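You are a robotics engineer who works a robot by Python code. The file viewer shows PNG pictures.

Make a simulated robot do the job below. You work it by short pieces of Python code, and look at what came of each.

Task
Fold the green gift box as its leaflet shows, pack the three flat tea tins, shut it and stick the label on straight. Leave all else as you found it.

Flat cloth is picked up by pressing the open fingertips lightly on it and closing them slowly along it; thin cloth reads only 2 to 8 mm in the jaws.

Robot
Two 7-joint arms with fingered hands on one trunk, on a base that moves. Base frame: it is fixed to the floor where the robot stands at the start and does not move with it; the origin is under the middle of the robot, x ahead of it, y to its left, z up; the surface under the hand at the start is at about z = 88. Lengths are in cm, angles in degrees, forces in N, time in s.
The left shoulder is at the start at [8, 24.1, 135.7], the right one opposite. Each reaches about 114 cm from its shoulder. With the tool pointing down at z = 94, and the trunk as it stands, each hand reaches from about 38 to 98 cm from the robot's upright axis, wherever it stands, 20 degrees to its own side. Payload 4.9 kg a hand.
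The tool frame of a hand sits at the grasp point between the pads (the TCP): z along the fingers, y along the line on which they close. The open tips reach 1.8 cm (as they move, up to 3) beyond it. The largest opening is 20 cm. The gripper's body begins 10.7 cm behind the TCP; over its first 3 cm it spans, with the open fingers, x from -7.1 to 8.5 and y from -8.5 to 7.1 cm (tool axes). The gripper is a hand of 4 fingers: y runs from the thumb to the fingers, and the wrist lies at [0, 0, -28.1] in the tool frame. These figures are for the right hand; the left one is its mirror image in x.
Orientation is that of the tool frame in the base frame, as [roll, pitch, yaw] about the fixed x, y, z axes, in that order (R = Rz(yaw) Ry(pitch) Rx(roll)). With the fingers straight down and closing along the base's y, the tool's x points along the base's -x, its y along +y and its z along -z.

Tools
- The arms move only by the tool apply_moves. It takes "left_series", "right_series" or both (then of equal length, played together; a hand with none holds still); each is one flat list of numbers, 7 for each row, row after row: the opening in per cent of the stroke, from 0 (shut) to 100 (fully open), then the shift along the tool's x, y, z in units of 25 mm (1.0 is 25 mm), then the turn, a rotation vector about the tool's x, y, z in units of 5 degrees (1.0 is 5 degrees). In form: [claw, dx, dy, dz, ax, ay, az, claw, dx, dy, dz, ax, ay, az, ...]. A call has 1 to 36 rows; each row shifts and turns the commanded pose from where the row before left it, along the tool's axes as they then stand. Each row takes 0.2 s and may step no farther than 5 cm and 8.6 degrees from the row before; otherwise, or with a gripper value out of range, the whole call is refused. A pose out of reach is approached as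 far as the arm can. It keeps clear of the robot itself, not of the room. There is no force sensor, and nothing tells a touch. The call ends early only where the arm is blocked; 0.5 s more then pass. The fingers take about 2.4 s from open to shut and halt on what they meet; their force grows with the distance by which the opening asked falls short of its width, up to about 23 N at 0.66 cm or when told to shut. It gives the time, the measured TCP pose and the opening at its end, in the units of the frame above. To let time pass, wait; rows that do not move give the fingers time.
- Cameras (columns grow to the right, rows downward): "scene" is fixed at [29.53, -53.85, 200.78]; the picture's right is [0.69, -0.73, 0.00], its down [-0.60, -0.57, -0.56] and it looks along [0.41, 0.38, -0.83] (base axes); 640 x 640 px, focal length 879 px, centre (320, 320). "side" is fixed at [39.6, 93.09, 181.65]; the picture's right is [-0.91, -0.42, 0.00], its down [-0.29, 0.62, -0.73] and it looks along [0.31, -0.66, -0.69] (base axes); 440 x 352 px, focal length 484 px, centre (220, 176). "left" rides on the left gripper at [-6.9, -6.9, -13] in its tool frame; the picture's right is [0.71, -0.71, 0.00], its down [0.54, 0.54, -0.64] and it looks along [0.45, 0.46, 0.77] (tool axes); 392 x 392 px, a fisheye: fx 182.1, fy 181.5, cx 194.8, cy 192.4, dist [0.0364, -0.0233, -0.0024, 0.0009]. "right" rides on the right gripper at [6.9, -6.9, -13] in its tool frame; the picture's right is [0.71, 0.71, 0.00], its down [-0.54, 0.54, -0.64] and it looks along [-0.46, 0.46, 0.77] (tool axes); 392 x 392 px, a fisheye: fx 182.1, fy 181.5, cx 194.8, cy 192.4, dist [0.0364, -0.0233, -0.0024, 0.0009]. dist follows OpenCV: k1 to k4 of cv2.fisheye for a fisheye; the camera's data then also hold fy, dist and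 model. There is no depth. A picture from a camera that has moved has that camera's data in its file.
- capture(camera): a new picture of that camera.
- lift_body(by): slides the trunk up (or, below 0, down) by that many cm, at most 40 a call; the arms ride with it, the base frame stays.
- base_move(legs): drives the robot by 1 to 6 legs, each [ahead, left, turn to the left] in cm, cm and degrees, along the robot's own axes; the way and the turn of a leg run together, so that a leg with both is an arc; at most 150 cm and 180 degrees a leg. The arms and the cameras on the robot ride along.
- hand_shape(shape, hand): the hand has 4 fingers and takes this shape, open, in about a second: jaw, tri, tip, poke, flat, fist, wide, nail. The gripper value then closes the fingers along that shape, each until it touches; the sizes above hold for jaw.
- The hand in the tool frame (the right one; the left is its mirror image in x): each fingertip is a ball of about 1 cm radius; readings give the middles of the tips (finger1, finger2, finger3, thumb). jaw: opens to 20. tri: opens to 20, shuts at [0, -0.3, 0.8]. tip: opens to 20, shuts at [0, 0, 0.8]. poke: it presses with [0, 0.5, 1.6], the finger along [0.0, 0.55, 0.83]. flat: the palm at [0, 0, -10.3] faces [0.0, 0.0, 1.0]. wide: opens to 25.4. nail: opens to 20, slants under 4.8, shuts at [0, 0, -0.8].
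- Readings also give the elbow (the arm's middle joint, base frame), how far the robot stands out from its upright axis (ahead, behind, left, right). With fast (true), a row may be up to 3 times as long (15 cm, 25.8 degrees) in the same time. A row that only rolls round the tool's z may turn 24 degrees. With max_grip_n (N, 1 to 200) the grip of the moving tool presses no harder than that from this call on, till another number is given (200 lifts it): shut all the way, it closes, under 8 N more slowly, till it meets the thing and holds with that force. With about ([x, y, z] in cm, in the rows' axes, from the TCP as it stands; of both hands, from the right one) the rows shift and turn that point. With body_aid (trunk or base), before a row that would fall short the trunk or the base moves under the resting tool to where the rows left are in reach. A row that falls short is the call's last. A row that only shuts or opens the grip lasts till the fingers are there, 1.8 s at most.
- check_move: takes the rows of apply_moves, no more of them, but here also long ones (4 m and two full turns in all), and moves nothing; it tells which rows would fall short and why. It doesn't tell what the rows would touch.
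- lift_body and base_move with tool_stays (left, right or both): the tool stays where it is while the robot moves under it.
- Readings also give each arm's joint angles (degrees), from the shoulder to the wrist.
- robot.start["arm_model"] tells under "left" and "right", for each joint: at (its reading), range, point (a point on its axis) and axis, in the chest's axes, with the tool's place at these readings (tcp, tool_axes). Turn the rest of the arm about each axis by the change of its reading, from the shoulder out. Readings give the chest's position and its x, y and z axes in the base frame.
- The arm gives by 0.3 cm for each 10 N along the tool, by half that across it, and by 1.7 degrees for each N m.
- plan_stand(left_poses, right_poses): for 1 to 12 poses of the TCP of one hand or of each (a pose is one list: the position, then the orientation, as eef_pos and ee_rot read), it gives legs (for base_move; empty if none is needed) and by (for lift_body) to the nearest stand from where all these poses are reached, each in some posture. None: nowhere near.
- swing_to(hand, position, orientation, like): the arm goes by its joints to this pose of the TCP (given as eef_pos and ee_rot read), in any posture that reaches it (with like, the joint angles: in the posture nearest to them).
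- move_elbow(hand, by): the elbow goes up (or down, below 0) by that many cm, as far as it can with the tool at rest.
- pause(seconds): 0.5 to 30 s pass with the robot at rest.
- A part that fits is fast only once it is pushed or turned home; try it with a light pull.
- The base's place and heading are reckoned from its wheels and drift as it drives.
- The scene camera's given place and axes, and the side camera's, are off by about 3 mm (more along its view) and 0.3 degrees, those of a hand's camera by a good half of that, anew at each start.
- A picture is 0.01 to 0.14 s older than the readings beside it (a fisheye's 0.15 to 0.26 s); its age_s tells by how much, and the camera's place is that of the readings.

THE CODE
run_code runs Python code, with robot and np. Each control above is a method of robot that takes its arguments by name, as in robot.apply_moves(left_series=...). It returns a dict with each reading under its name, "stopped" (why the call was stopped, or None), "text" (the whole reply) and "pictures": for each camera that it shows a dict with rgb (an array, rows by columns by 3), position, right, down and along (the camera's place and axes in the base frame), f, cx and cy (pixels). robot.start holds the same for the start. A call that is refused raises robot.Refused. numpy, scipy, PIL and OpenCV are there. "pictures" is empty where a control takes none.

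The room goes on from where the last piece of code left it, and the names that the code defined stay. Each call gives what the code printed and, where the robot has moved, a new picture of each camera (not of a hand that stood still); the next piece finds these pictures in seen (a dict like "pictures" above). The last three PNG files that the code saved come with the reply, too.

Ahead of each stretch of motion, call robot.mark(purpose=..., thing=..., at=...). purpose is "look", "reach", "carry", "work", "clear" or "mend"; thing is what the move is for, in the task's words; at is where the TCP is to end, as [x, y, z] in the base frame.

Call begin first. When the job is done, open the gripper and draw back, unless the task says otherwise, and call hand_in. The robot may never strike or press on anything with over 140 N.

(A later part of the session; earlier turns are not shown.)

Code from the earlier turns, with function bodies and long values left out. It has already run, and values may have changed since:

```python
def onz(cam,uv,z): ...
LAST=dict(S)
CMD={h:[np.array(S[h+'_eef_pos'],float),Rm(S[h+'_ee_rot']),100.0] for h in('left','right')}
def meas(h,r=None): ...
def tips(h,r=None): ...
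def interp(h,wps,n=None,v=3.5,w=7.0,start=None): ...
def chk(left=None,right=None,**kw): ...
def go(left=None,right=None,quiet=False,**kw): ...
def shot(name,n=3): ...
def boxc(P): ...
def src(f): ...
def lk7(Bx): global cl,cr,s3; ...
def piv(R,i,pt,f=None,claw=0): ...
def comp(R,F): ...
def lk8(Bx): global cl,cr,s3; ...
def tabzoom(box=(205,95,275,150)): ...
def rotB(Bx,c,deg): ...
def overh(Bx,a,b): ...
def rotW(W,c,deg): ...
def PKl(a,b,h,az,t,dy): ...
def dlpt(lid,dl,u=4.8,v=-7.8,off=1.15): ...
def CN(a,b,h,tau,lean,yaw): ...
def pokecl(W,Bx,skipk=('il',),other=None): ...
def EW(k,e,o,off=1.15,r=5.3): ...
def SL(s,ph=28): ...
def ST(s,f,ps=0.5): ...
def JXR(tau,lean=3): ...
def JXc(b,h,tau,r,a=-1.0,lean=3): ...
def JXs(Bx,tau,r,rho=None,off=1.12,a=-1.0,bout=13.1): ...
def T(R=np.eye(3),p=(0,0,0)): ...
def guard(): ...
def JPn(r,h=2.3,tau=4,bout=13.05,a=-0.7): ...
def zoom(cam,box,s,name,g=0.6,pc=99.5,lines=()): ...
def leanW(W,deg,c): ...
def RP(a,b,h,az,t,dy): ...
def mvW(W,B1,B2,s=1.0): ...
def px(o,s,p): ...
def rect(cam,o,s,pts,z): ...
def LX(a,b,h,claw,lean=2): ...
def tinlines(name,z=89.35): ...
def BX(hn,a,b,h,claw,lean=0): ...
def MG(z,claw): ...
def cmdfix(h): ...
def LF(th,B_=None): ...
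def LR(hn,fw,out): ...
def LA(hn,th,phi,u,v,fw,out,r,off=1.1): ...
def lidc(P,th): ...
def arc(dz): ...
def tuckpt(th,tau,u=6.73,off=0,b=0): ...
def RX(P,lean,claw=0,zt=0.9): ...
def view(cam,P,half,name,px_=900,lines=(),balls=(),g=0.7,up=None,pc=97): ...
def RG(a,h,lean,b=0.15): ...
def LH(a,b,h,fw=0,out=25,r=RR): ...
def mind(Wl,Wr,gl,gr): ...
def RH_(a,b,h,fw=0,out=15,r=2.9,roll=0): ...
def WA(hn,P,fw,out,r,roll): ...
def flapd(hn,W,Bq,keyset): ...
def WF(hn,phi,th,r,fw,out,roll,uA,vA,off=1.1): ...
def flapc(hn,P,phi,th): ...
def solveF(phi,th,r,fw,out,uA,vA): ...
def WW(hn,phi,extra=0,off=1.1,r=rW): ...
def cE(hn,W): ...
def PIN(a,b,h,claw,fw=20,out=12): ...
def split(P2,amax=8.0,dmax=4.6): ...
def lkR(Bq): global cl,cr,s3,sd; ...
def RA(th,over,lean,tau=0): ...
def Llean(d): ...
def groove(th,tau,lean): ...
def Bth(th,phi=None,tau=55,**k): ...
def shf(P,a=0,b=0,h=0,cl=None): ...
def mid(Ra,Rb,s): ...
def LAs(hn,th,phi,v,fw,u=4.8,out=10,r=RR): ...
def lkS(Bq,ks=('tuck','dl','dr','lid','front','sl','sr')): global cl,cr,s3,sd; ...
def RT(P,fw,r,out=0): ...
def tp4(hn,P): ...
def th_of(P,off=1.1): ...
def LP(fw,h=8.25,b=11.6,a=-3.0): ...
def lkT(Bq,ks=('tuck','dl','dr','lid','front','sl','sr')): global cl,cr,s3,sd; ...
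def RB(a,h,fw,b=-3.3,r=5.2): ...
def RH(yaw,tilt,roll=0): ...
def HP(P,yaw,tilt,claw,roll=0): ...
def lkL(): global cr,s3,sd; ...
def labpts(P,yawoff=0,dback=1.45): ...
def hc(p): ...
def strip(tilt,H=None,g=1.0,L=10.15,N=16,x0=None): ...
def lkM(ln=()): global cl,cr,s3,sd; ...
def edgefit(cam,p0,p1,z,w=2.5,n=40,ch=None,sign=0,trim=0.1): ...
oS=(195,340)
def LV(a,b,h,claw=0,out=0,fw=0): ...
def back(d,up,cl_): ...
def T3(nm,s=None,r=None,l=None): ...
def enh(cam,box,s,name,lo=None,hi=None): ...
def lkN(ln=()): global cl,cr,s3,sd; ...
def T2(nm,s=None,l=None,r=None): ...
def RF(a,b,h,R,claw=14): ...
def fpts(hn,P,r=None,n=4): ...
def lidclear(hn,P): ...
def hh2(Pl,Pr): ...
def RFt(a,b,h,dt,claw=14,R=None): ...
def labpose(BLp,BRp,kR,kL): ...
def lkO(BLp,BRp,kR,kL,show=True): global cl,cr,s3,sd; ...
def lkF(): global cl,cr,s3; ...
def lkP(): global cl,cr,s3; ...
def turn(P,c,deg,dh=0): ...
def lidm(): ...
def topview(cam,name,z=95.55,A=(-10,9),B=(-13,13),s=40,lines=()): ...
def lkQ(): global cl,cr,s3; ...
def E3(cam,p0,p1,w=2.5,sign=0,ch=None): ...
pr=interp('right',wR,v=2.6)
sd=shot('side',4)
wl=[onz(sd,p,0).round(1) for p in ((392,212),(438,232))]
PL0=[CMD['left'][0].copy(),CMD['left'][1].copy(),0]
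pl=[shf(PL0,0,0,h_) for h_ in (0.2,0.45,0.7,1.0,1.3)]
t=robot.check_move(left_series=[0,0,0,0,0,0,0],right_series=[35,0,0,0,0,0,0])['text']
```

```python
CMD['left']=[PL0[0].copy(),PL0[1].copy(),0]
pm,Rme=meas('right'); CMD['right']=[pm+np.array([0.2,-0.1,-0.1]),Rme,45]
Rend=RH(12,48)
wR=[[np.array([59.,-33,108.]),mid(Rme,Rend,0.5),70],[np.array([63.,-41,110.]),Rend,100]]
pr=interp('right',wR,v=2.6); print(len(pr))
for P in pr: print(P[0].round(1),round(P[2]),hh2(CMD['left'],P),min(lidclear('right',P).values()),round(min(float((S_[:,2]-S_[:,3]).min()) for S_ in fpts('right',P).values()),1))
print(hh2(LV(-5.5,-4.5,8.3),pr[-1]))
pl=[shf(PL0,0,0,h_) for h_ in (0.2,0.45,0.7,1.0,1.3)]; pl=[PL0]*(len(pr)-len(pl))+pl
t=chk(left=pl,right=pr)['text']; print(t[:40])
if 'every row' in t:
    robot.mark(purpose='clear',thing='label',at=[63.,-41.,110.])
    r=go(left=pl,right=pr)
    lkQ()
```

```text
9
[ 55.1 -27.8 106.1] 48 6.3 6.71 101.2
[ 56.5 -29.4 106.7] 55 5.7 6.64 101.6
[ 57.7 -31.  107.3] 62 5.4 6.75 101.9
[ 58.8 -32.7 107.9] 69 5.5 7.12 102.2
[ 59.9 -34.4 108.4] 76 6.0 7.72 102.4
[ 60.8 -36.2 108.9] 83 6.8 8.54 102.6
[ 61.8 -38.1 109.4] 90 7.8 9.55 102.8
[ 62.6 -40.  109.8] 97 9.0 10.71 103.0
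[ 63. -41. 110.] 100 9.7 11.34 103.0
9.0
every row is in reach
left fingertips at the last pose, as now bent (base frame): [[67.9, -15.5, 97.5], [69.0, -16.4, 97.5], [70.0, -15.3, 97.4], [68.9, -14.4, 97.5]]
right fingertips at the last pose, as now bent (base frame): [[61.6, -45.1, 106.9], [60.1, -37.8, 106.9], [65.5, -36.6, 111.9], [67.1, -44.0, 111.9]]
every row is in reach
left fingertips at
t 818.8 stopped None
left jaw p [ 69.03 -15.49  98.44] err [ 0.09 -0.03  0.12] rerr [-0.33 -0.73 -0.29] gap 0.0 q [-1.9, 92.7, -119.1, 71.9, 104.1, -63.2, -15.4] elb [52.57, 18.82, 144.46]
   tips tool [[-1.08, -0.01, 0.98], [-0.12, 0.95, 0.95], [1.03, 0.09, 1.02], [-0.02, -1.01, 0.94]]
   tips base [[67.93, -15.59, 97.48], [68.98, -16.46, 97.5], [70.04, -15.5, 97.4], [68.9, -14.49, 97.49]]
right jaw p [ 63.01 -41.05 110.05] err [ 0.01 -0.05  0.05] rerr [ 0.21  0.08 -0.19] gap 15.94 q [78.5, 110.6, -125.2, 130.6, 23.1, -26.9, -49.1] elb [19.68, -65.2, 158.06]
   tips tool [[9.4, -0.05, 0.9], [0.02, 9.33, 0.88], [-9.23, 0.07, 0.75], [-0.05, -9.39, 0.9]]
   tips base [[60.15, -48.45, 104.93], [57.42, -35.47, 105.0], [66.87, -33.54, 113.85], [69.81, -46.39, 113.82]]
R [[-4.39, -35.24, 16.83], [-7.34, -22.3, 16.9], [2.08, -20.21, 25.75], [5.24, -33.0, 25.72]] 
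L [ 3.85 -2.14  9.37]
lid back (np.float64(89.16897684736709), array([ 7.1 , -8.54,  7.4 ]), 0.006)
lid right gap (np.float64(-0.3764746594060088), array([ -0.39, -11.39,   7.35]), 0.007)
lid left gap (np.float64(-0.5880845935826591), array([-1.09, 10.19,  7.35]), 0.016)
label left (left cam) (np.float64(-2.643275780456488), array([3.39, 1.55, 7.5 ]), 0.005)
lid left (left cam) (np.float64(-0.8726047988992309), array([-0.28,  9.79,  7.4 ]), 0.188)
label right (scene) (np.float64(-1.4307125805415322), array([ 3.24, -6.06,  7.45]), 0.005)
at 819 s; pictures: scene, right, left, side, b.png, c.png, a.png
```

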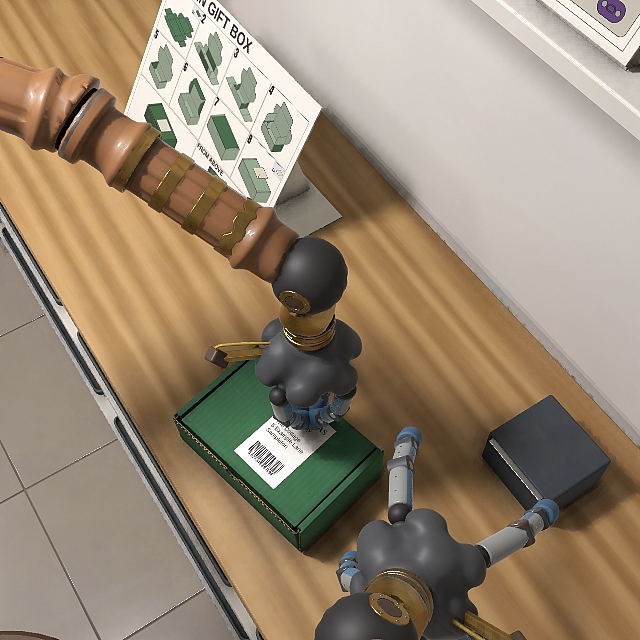

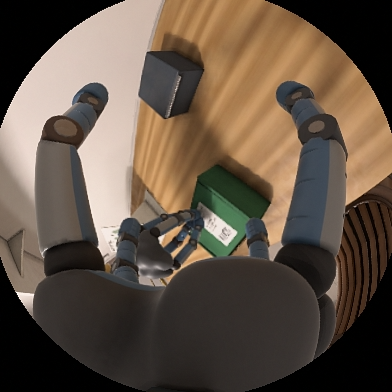

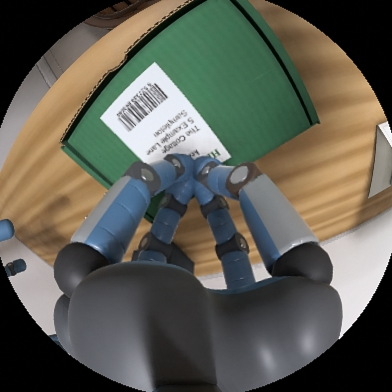

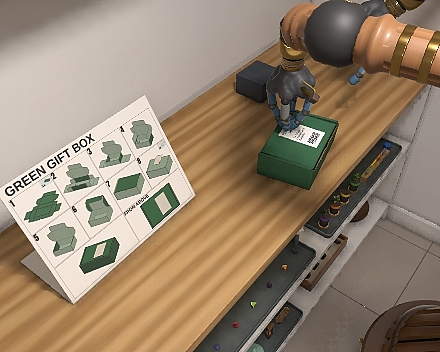

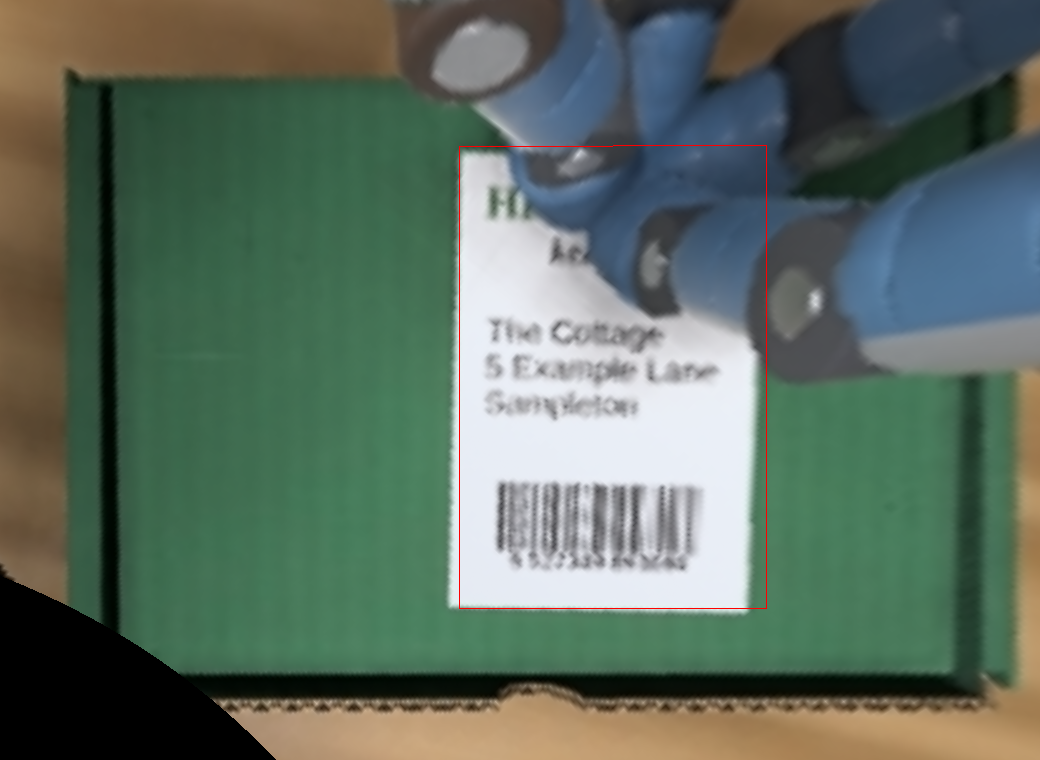

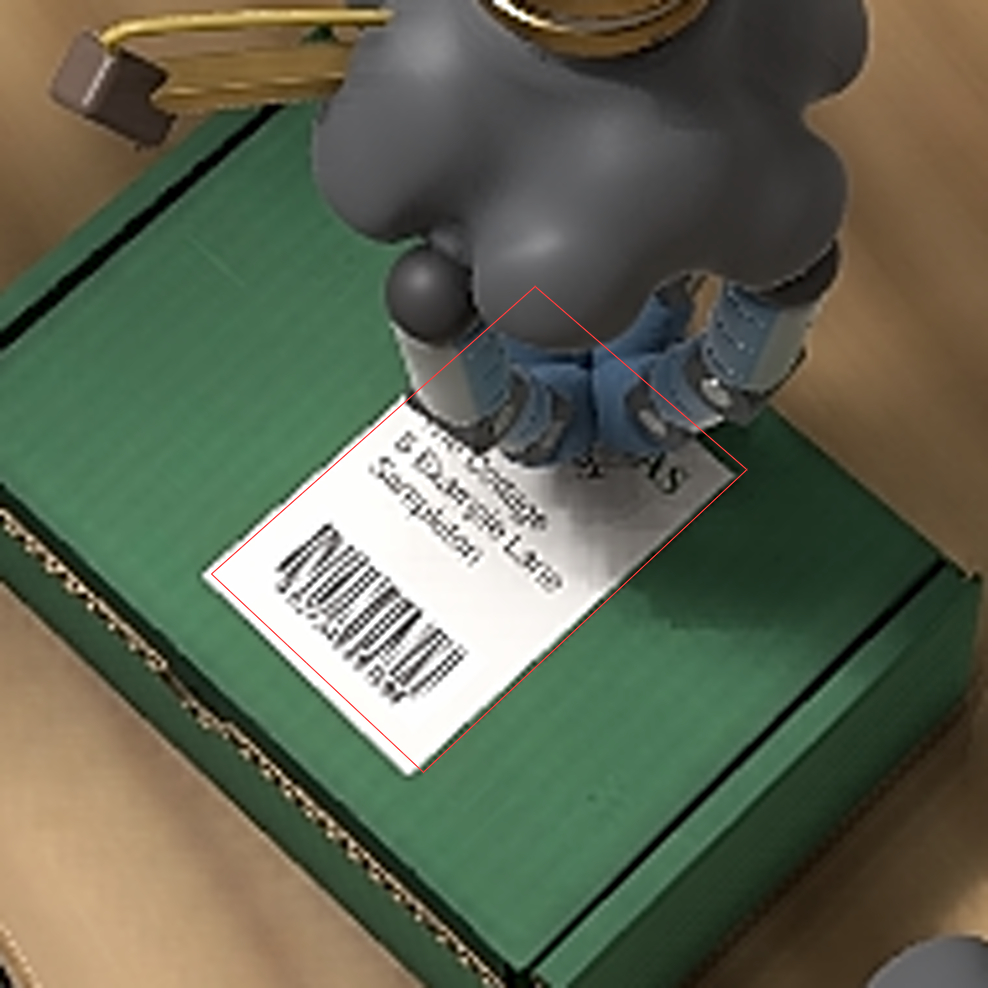

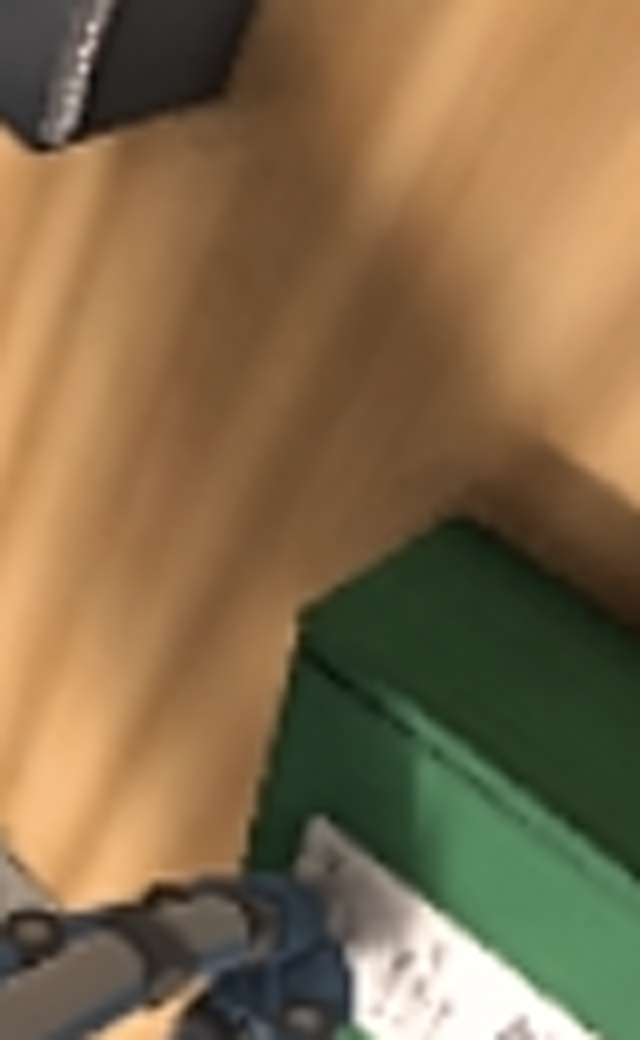

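```python
guard()
print(LAST['time_s'], boxc(np.mean(tips('left'),0)).round(2), CMD['left'][0].round(2), CMD['right'][0].round(2), CMD['right'][2])
s3=shot('scene',24); cl=shot('left',16)
def labm():
    print('right',edgefit(s3,px(oS,5.2,(410,776)),px(oS,5.2,(735,470)),95.55))
    print('left',edgefit(s3,px(oS,5.2,(202,575)),px(oS,5.2,(404,396)),95.55))
    print('front',edgefit(s3,px(oS,5.2,(410,776)),px(oS,5.2,(202,575)),95.55))
    print('lid right',edgefit(s3,px(oS,5.2,(540,953)),px(oS,5.2,(936,566)),95.45,w=2,sign=-1))
    print('lid left',edgefit(s3,px(oS,5.2,(-60,392)),px(oS,5.2,(250,135)),95.45,w=2.5,sign=1))
    print('lid back',edgefit(s3,px(oS,5.2,(935,556)),px(oS,5.2,(785,424)),95.5,ch=(1,-1,0)))
    print('lid front',edgefit(s3,px(oS,5.2,(510,965)),px(oS,5.2,(10,487)),95.45,w=2.0))
labm()
topview(s3,'c.png')
```

```text
restored ap
restored ss
818.8 [ 3.85 -2.14  9.37] [ 68.94 -15.46  98.32] [ 63. -41. 110.] 100.0
right (np.float64(-1.4242760786565762), array([-0.79, -6.03,  7.45]), 0.011)
left (np.float64(-1.3472165452082157), array([-2.89,  1.62,  7.45]), 0.015)
front (np.float64(87.72360644294378), array([-6.49, -2.23,  7.45]), 0.009)
lid right (np.float64(-0.3714898451456139), array([ -0.5 , -11.39,   7.35]), 0.007)
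lid left (np.float64(0.04921776016358036), array([-2.23, 10.14,  7.35]), 0.008)
lid back (np.float64(89.24954052839077), array([ 7.1 , -8.61,  7.4 ]), 0.004)
lid front (np.float64(89.15891870530174), array([-8.17, -2.31,  7.35]), 0.012)
at 819 s; pictures: c.png
```

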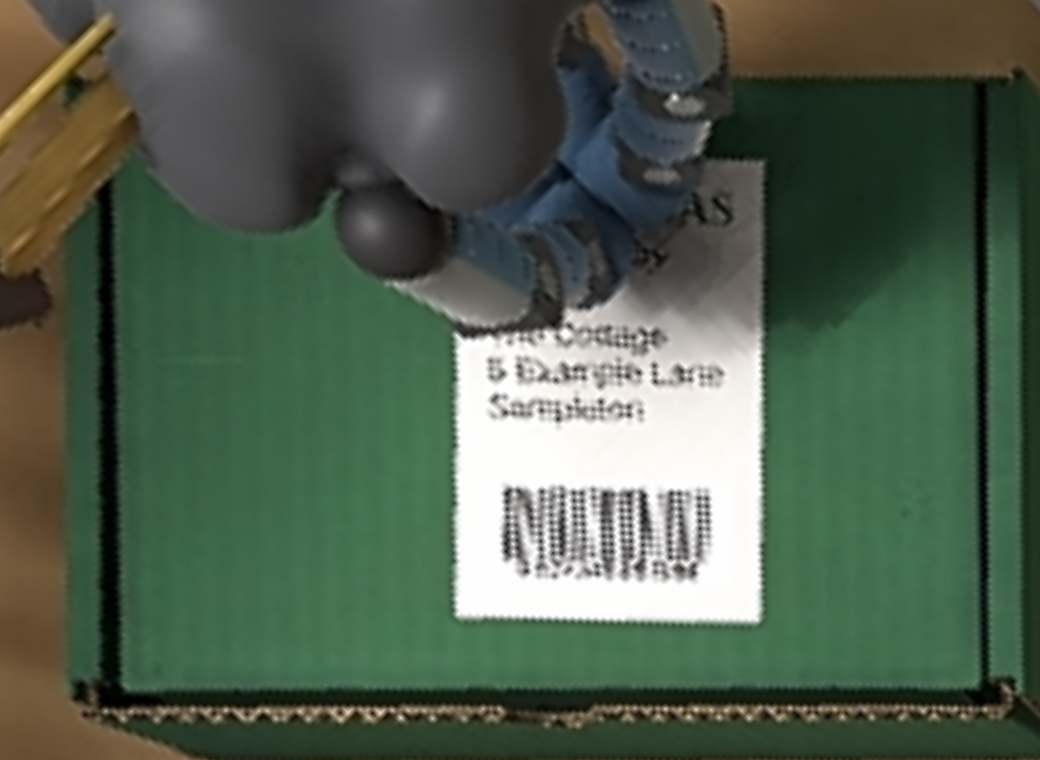

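```python
def presses(start,spots,hp=8.25):
    out=[]; a_,b_=start
    for k,(a2,b2) in enumerate(spots):
        out+=[LV((a_+a2)/2,(b_+b2)/2,9.75),LV(a2,b2,9.35),LV(a2,b2,8.75),LV(a2,b2,hp+0.1),LV(a2,b2,hp),LV(a2,b2,hp),LV(a2,b2,8.7),LV(a2,b2,9.35)]
        a_,b_=a2,b2
    return out
pl=presses((3.8,-2.1),[(3.9,0.1),(3.9,-4.5),(1.25,-4.5),(1.25,0.1)])
pl[0][1]=mid(CMD['left'][1],pl[1][1],0.6)
t=chk(left=pl)['text']; print(len(pl),t[:40])
if 'every row' in t:
    robot.mark(purpose='work',thing='label',at=list(map(float,pl[-1][0].round(1))))
    r=go(left=pl)
    s3=shot('scene',16); cl=shot('left',10); labm(); topview(s3,'c.png'); topview(cl,'b.png')
```

```text
every row is in reach
left fingertips at the last pose, as now bent (base frame): [[65.4, -13.1, 97.3], [66.4, -14.1, 97.3], [67.5, -13.2, 97.3], [66.5, -12.1, 97.4]]
32 every row is in reach
left fingertips at
t 826.1 stopped None
left jaw p [ 66.29 -13.11  98.37] err [-0.11  0.11  0.12] rerr [-0.31 -0.39 -0.2 ] gap 0.0 q [1.6, 95.3, -120.4, 81.8, 100.2, -60.4, -15.0] elb [52.87, 21.69, 146.2]
   tips tool [[-1.08, -0.01, 0.98], [-0.12, 0.95, 0.95], [1.08, 0.0, 1.0], [-0.02, -1.04, 1.05]]
   tips base [[65.22, -13.08, 97.38], [66.16, -14.06, 97.42], [67.38, -13.14, 97.38], [66.3, -12.08, 97.31]]
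right (np.float64(-1.4293777696392658), array([-0.79, -6.03,  7.45]), 0.01)
left (np.float64(0.7788824620300385), array([-2.89,  1.67,  7.45]), 0.079)
front (np.float64(87.73282586772241), array([-6.48, -2.23,  7.45]), 0.009)
lid right (np.float64(-0.39989980425962757), array([ -0.5 , -11.39,   7.35]), 0.008)
code488:10: RuntimeWarning: invalid value encountered in divide
  g=np.maximum(g-0.4*g.max(),0); pts.append(c+nn*(g@ss)/g.sum())
Traceback (most recent call last):
  File "code548", line 13, in <module>
    s3=shot('scene',16); cl=shot('left',10); labm(); topview(s3,'c.png'); topview(cl,'b.png')
                                             ~~~~^^
  File "code547", line 9, in labm
    print('lid left',edgefit(s3,px(oS,5.2,(-60,392)),px(oS,5.2,(250,135)),95.45,w=2.5,sign=1))
                     ~~~~~~~^^^^^^^^^^^^^^^^^^^^^^^^^^^^^^^^^^^^^^^^^^^^^^^^^^^^^^^^^^^^^^^^^
  File "code488", line 11, in edgefit
    Q=np.array([onz(cam,p,z) for p in pts]); m=Q.mean(0); u=np.linalg.svd(Q-m)[2][0]
                                                            ~~~~~~~~~~~~~^^^^^
numpy.linalg.LinAlgError: SVD did not converge
at 833 s; pictures: scene, right, left, side
```

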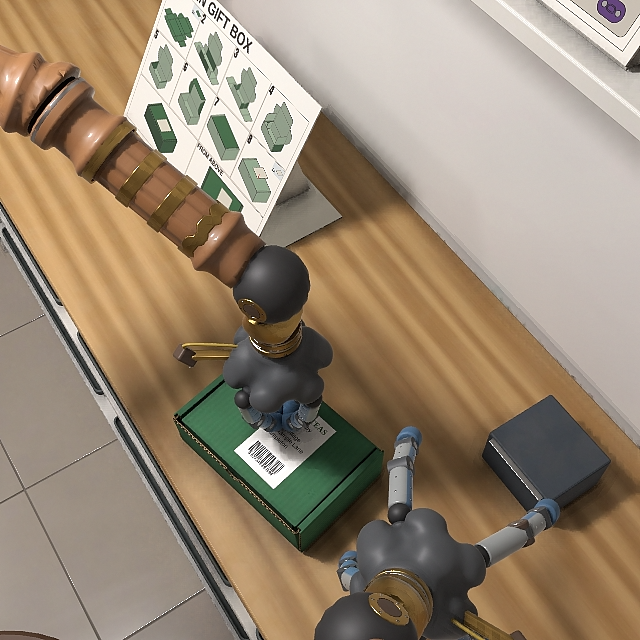

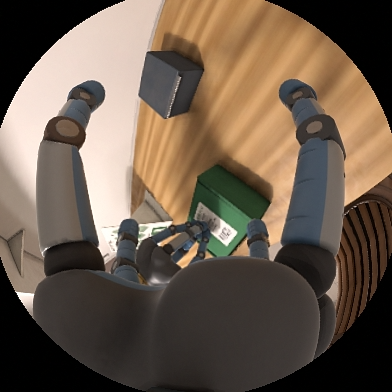

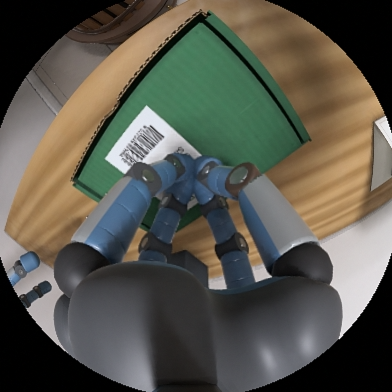

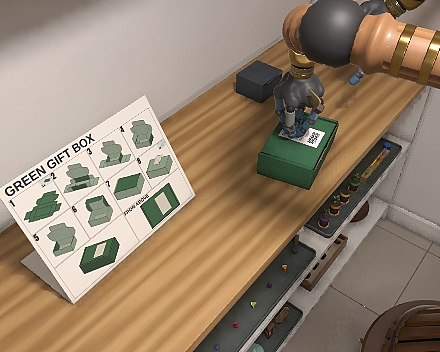

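```python
pl=presses((1.25,0.1),[(-2.5,0.1),(-2.5,-4.5),(-5.3,-4.5),(-5.3,0.1)])
print(min(hh2(P,CMD['right']) for P in pl))
t=chk(left=pl)['text']; print(len(pl),t[:40])
if 'every row' in t:
    robot.mark(purpose='work',thing='label',at=list(map(float,pl[-1][0].round(1))))
    r=go(left=pl)
    s3=shot('scene',16); cl=shot('left',10); topview(s3,'c.png'); topview(cl,'b.png')
```

```text
7.6
every row is in reach
left fingertips at the last pose, as now bent (base frame): [[58.8, -13.0, 97.3], [59.8, -14.0, 97.3], [60.9, -13.0, 97.3], [59.9, -12.0, 97.3]]
32 every row is in reach
left fingertips at
t 842.2 stopped None
left jaw p [ 59.99 -12.97  98.24] err [ 0.14  0.14 -0.01] rerr [-0.31 -0.39 -0.2 ] gap 0.0 q [2.4, 97.1, -121.8, 92.5, 96.1, -57.6, -4.7] elb [53.11, 22.43, 147.87]
   tips tool [[-1.08, 0.02, 1.1], [-0.06, 1.18, 1.15], [1.06, 0.02, 1.08], [-0.02, -1.04, 1.05]]
   tips base [[58.92, -12.97, 97.13], [59.91, -14.15, 97.1], [61.06, -13.02, 97.17], [60.0, -11.94, 97.18]]
at 849 s; pictures: scene, left, side, c.png, b.png
```

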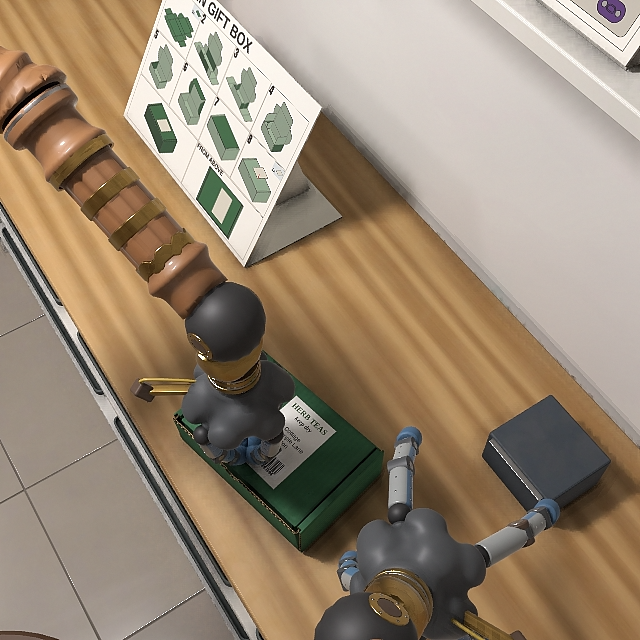

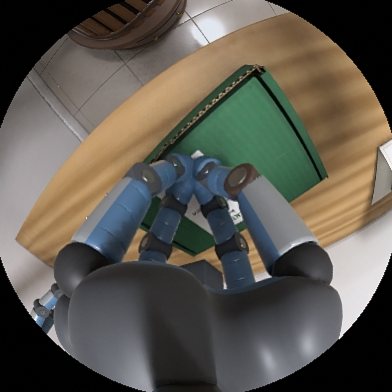

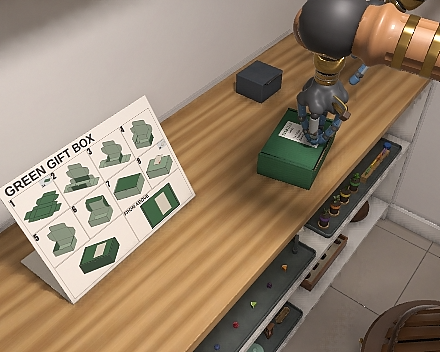

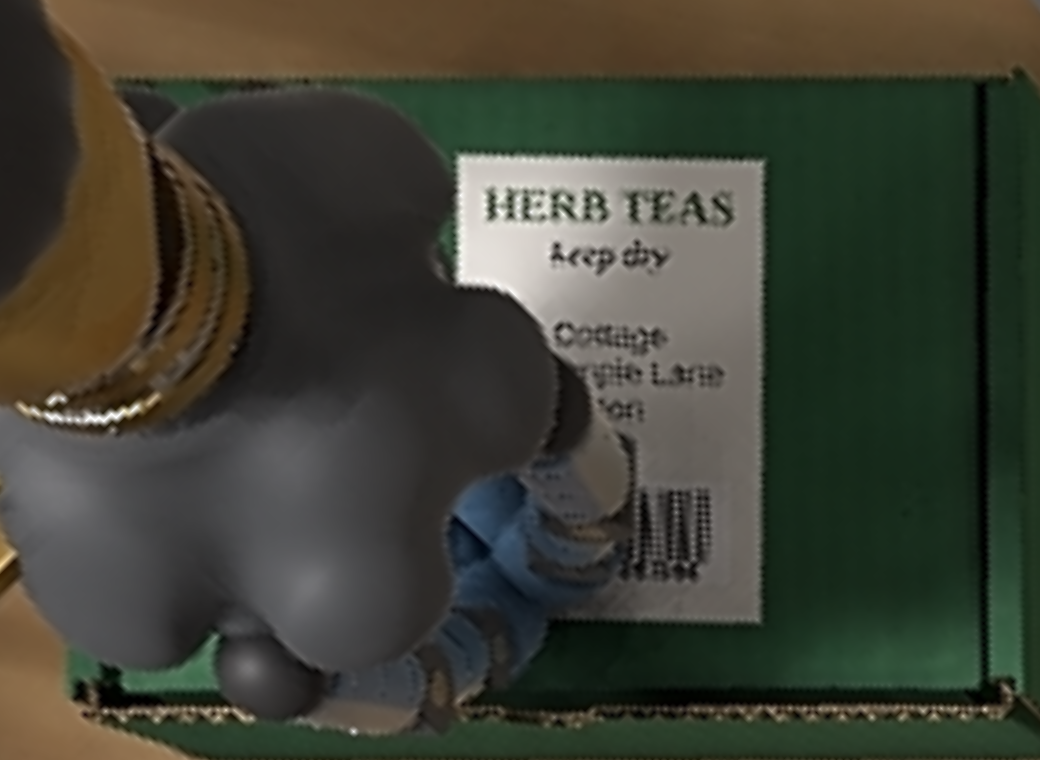

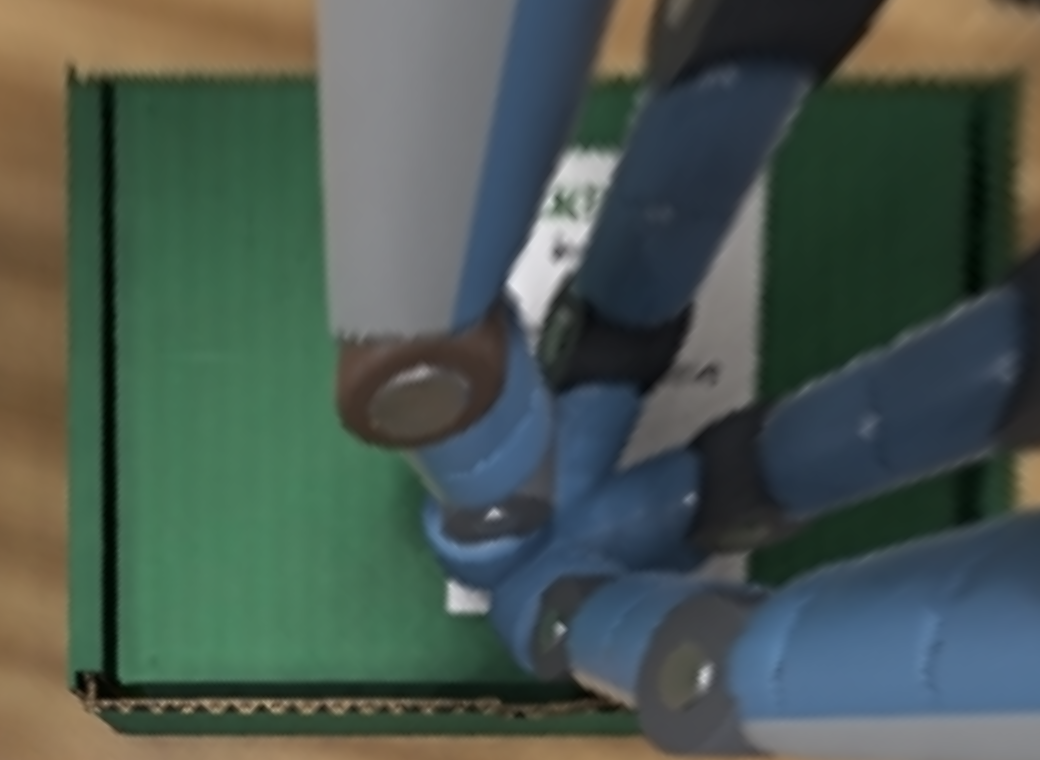

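```python
import cv2
s4=shot('scene',30); sd=shot('side',30)
def warp(cam,quad,name,W=1200,H=900):
    M=cv2.getPerspectiveTransform(np.float32(quad),np.float32([[0,0],[W,0],[W,H],[0,H]]))
    im=cv2.warpPerspective(np.clip(cam['rgb'],0,255).astype(np.float32),M,(W,H),flags=cv2.INTER_CUBIC)
    from PIL import Image as I_
    I_.fromarray(np.clip(im,0,255).astype(np.uint8)).save(name)
warp(sd,[(-7,163),(145,95),(195,194),(73,304)],'a.png')
warp(s4,[(172,-38),(323,108),(246,267),(124,114)],'b.png')
```

```text
at 864 s; pictures: a.png, b.png
```

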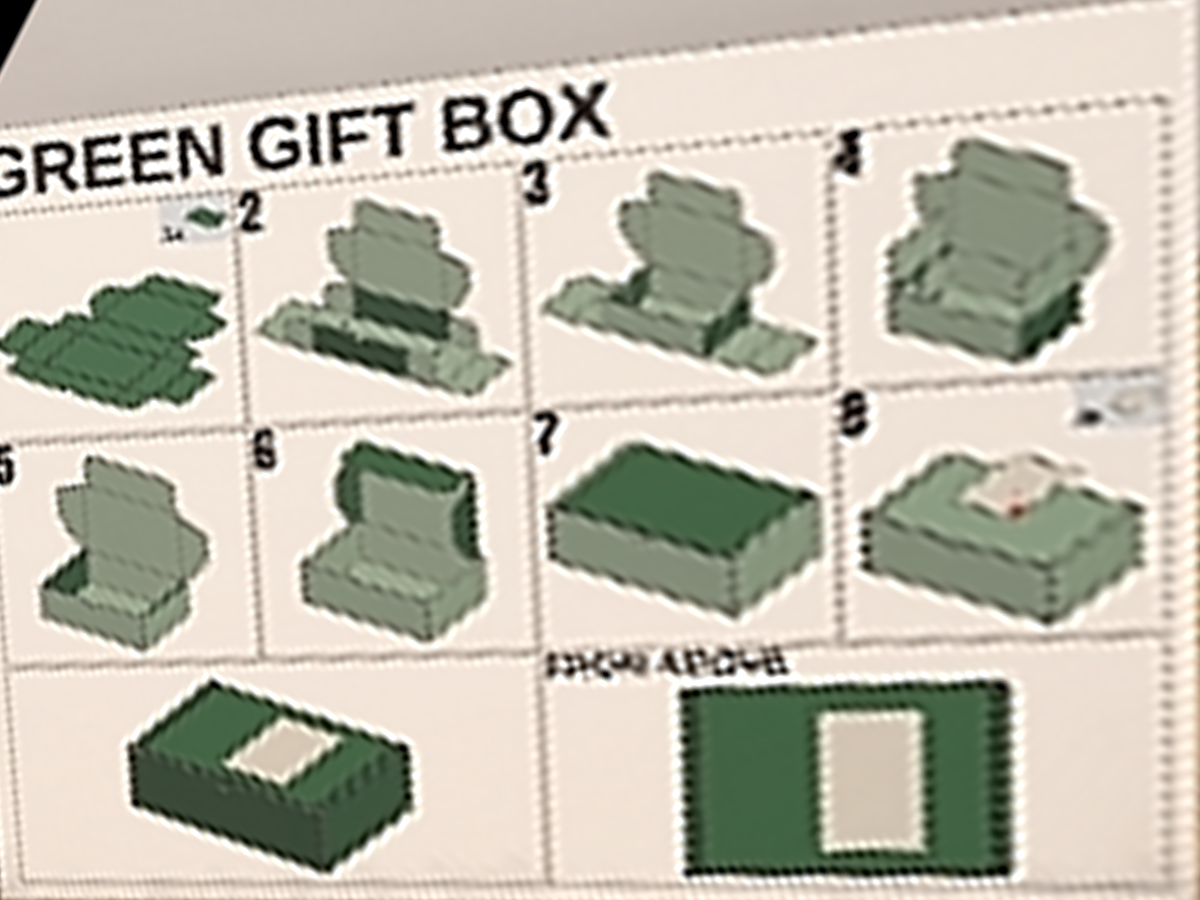

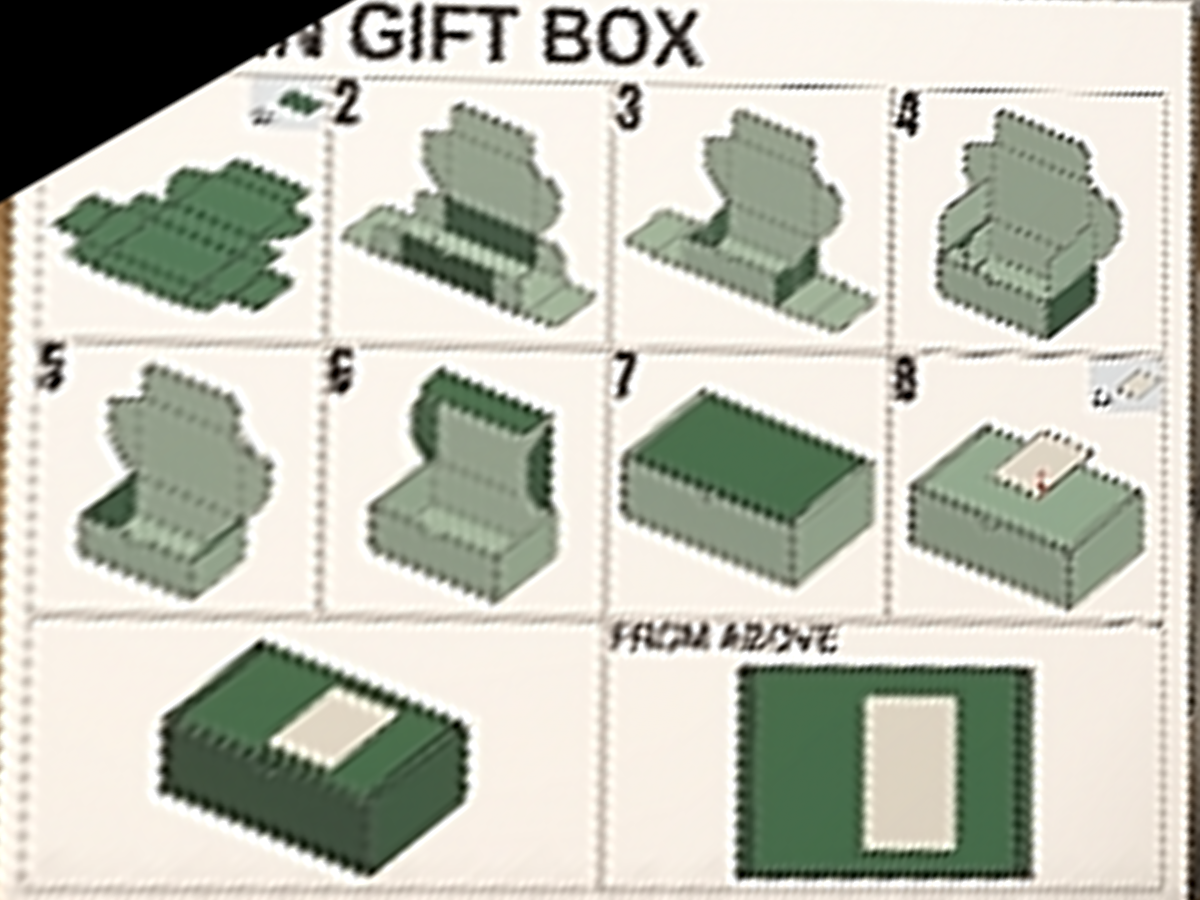

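```python
Rl=CMD['left'][1]; p0=CMD['left'][0]
wL=[[p0+np.array([0,0.5,4.0]),Rl,0],[np.array([58.5,-5,108.]),Rl,40],[np.array([56.,10,112.]),Rl,100]]
pl=interp('left',wL,v=2.6)
print(len(pl),min(hh2(P,CMD['right']) for P in pl),[min(lidclear('left',P).values()) for P in pl])
t=chk(left=pl)['text']; print(t[:40])
if 'every row' in t:
    robot.mark(purpose='clear',thing='green gift box',at=[56.,10.,112.])
    r=go(left=pl+[pl[-1]]*3)
    s3=shot('scene',24); sd=shot('side',16); cr=shot('right',12); cl=shot('left',12); labm()
    topview(s3,'c.png'); zoom(s3,(160,340,400,565),4.4,'b.png',g=0.9); zoom(sd,(245,95,355,200),9,'a.png',g=0.9)
```

```text
14 12.4 [1.99, 4.22, 5.96, 7.52, 8.88, 10.0, 10.88, 11.69, 12.45, 13.13, 13.7, 14.15, 14.45, 14.53]
every row is in reach
left fingertips at the last pose, as now bent (base frame): [[54.9, 10.3, 110.7], [56.0, 9.1, 110.7], [57.1, 10.1, 110.7], [56.0, 11.2, 110.8]]
every row is in reach
left fingertips at
t 869.6 stopped None
left jaw p [ 55.89  10.33 111.77] err [-0.11  0.33 -0.23] rerr [-0.21 -0.3  -0.2 ] gap 15.36 q [37.4, 107.9, -108.2, 121.8, 96.0, -65.1, -10.9] elb [44.49, 47.19, 156.92]
   tips tool [[-8.85, 0.0, 0.91], [-0.01, 8.93, 0.87], [8.88, 0.02, 0.92], [0.09, -8.79, 0.96]]
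   tips base [[47.05, 10.51, 110.81], [55.7, 1.4, 110.93], [64.77, 10.12, 110.9], [56.17, 19.11, 110.78]]
right (np.float64(-1.4286785995185662), array([-0.8 , -6.04,  7.45]), 0.012)
left (np.float64(-1.3855151102486578), array([-2.89,  1.62,  7.45]), 0.013)
front (np.float64(87.70852922276023), array([-6.49, -2.23,  7.45]), 0.008)
lid right (np.float64(-0.3182256317408), array([ -0.5 , -11.39,   7.35]), 0.006)
lid left (np.float64(-0.024323107537710286), array([-2.23, 10.13,  7.35]), 0.009)
lid back (np.float64(89.10398179205517), array([ 7.1 , -8.61,  7.4 ]), 0.004)
lid front (np.float64(89.16957033100323), array([-8.17, -2.31,  7.35]), 0.011)
at 870 s; pictures: scene, left, side, c.png, b.png, a.png
```

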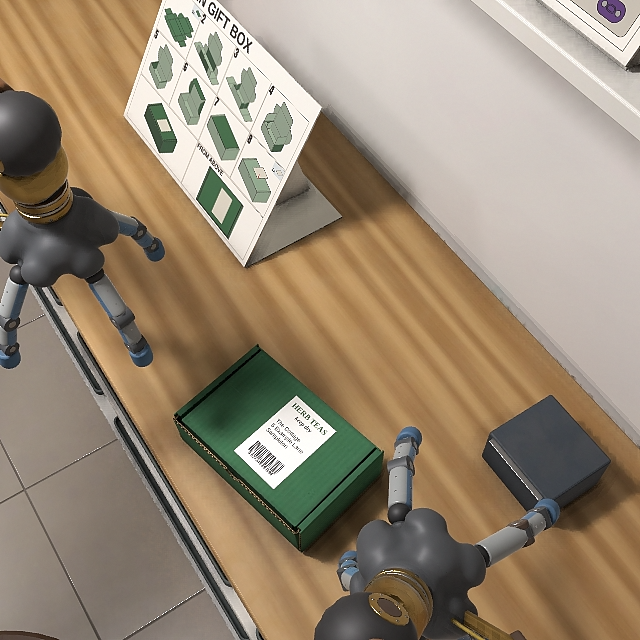

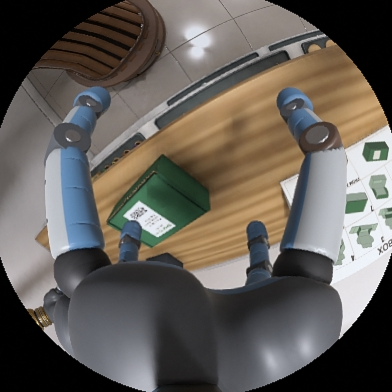

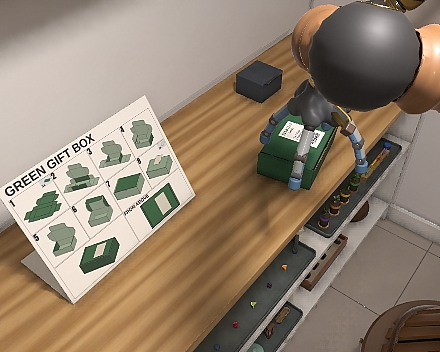

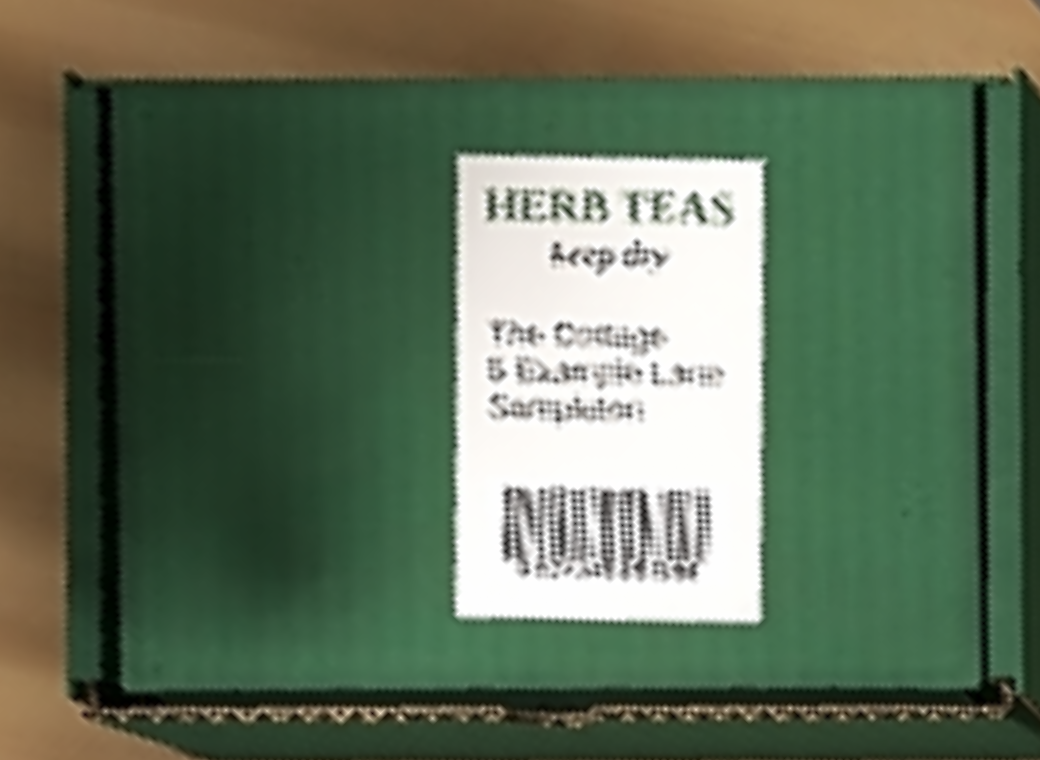

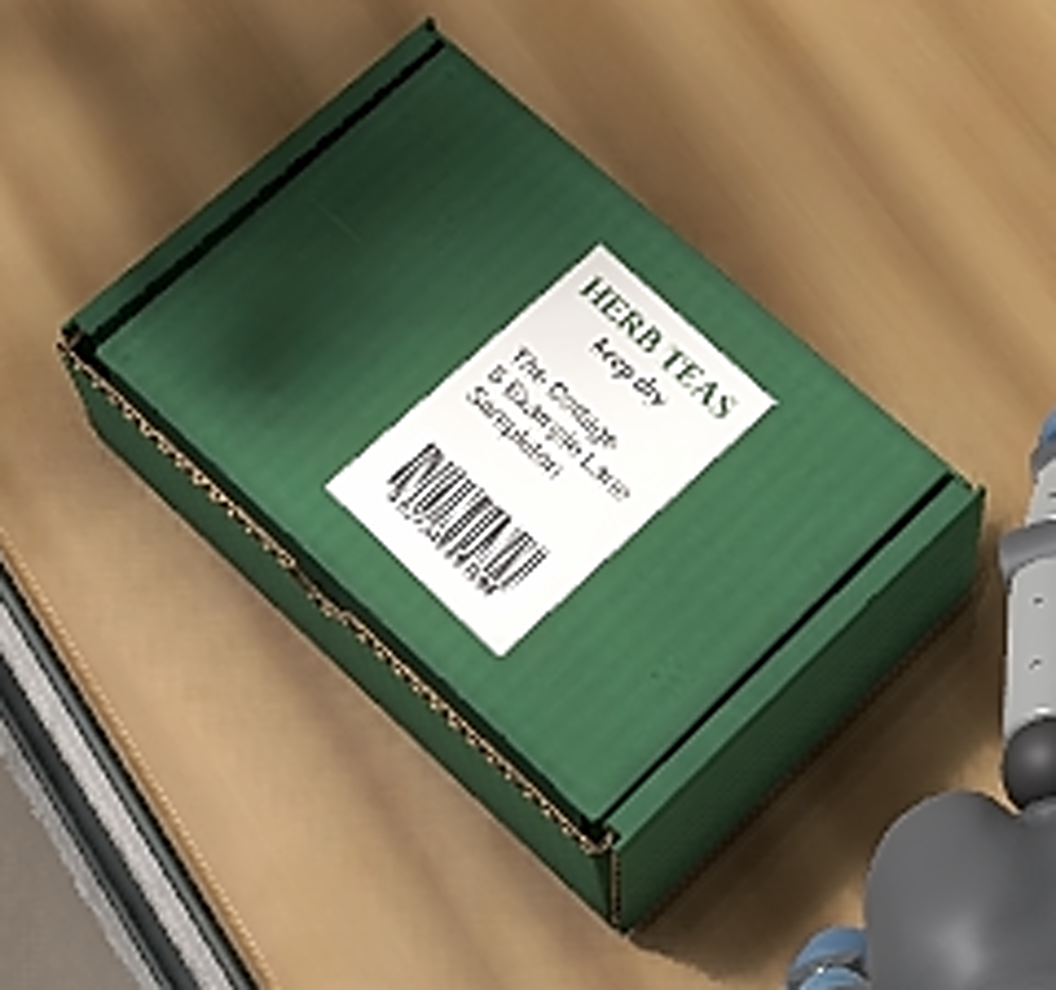

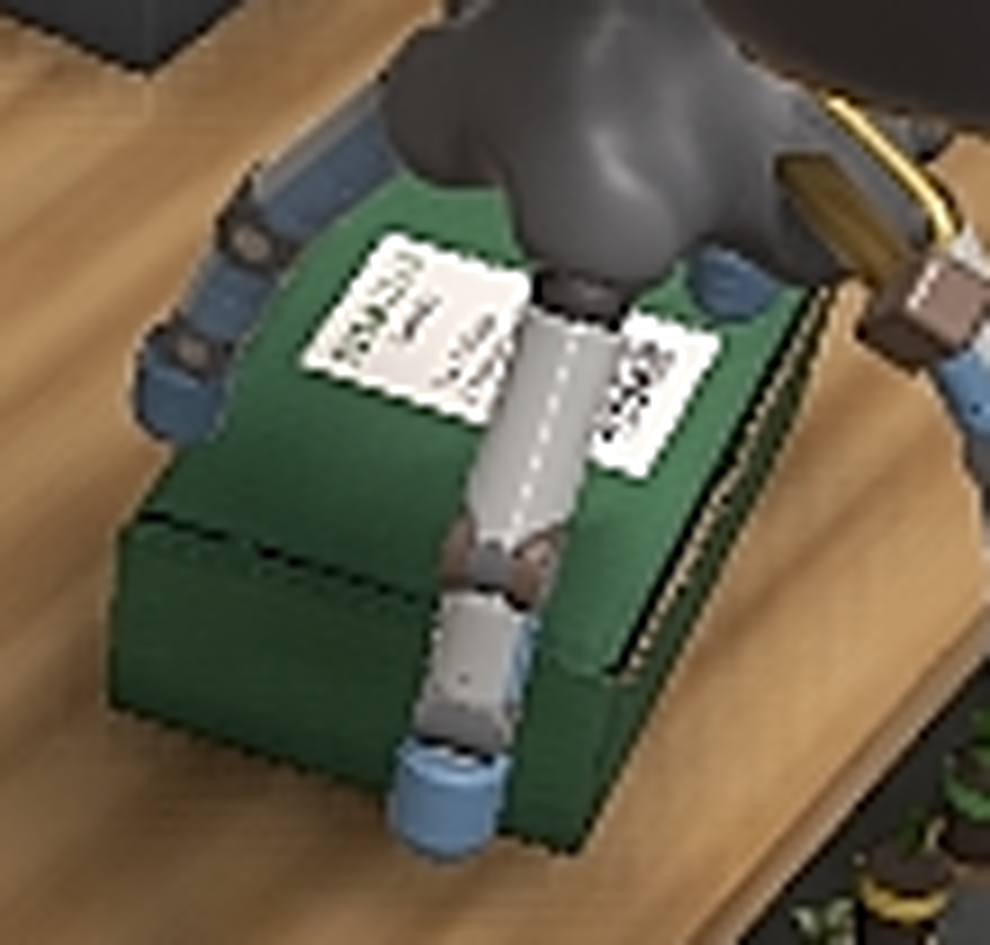

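```python
from PIL import Image as I_
st=robot.start['pictures']
def u8(c): return np.clip(c['rgb'],0,255).astype(np.uint8)
I_.fromarray(np.hstack([u8(st['scene']),u8(s3)])).save('a.png')
I_.fromarray(np.hstack([u8(st['side']),u8(sd)])).resize((1584,634)).save('b.png')
```

```text
at 870 s; pictures: a.png, b.png
```

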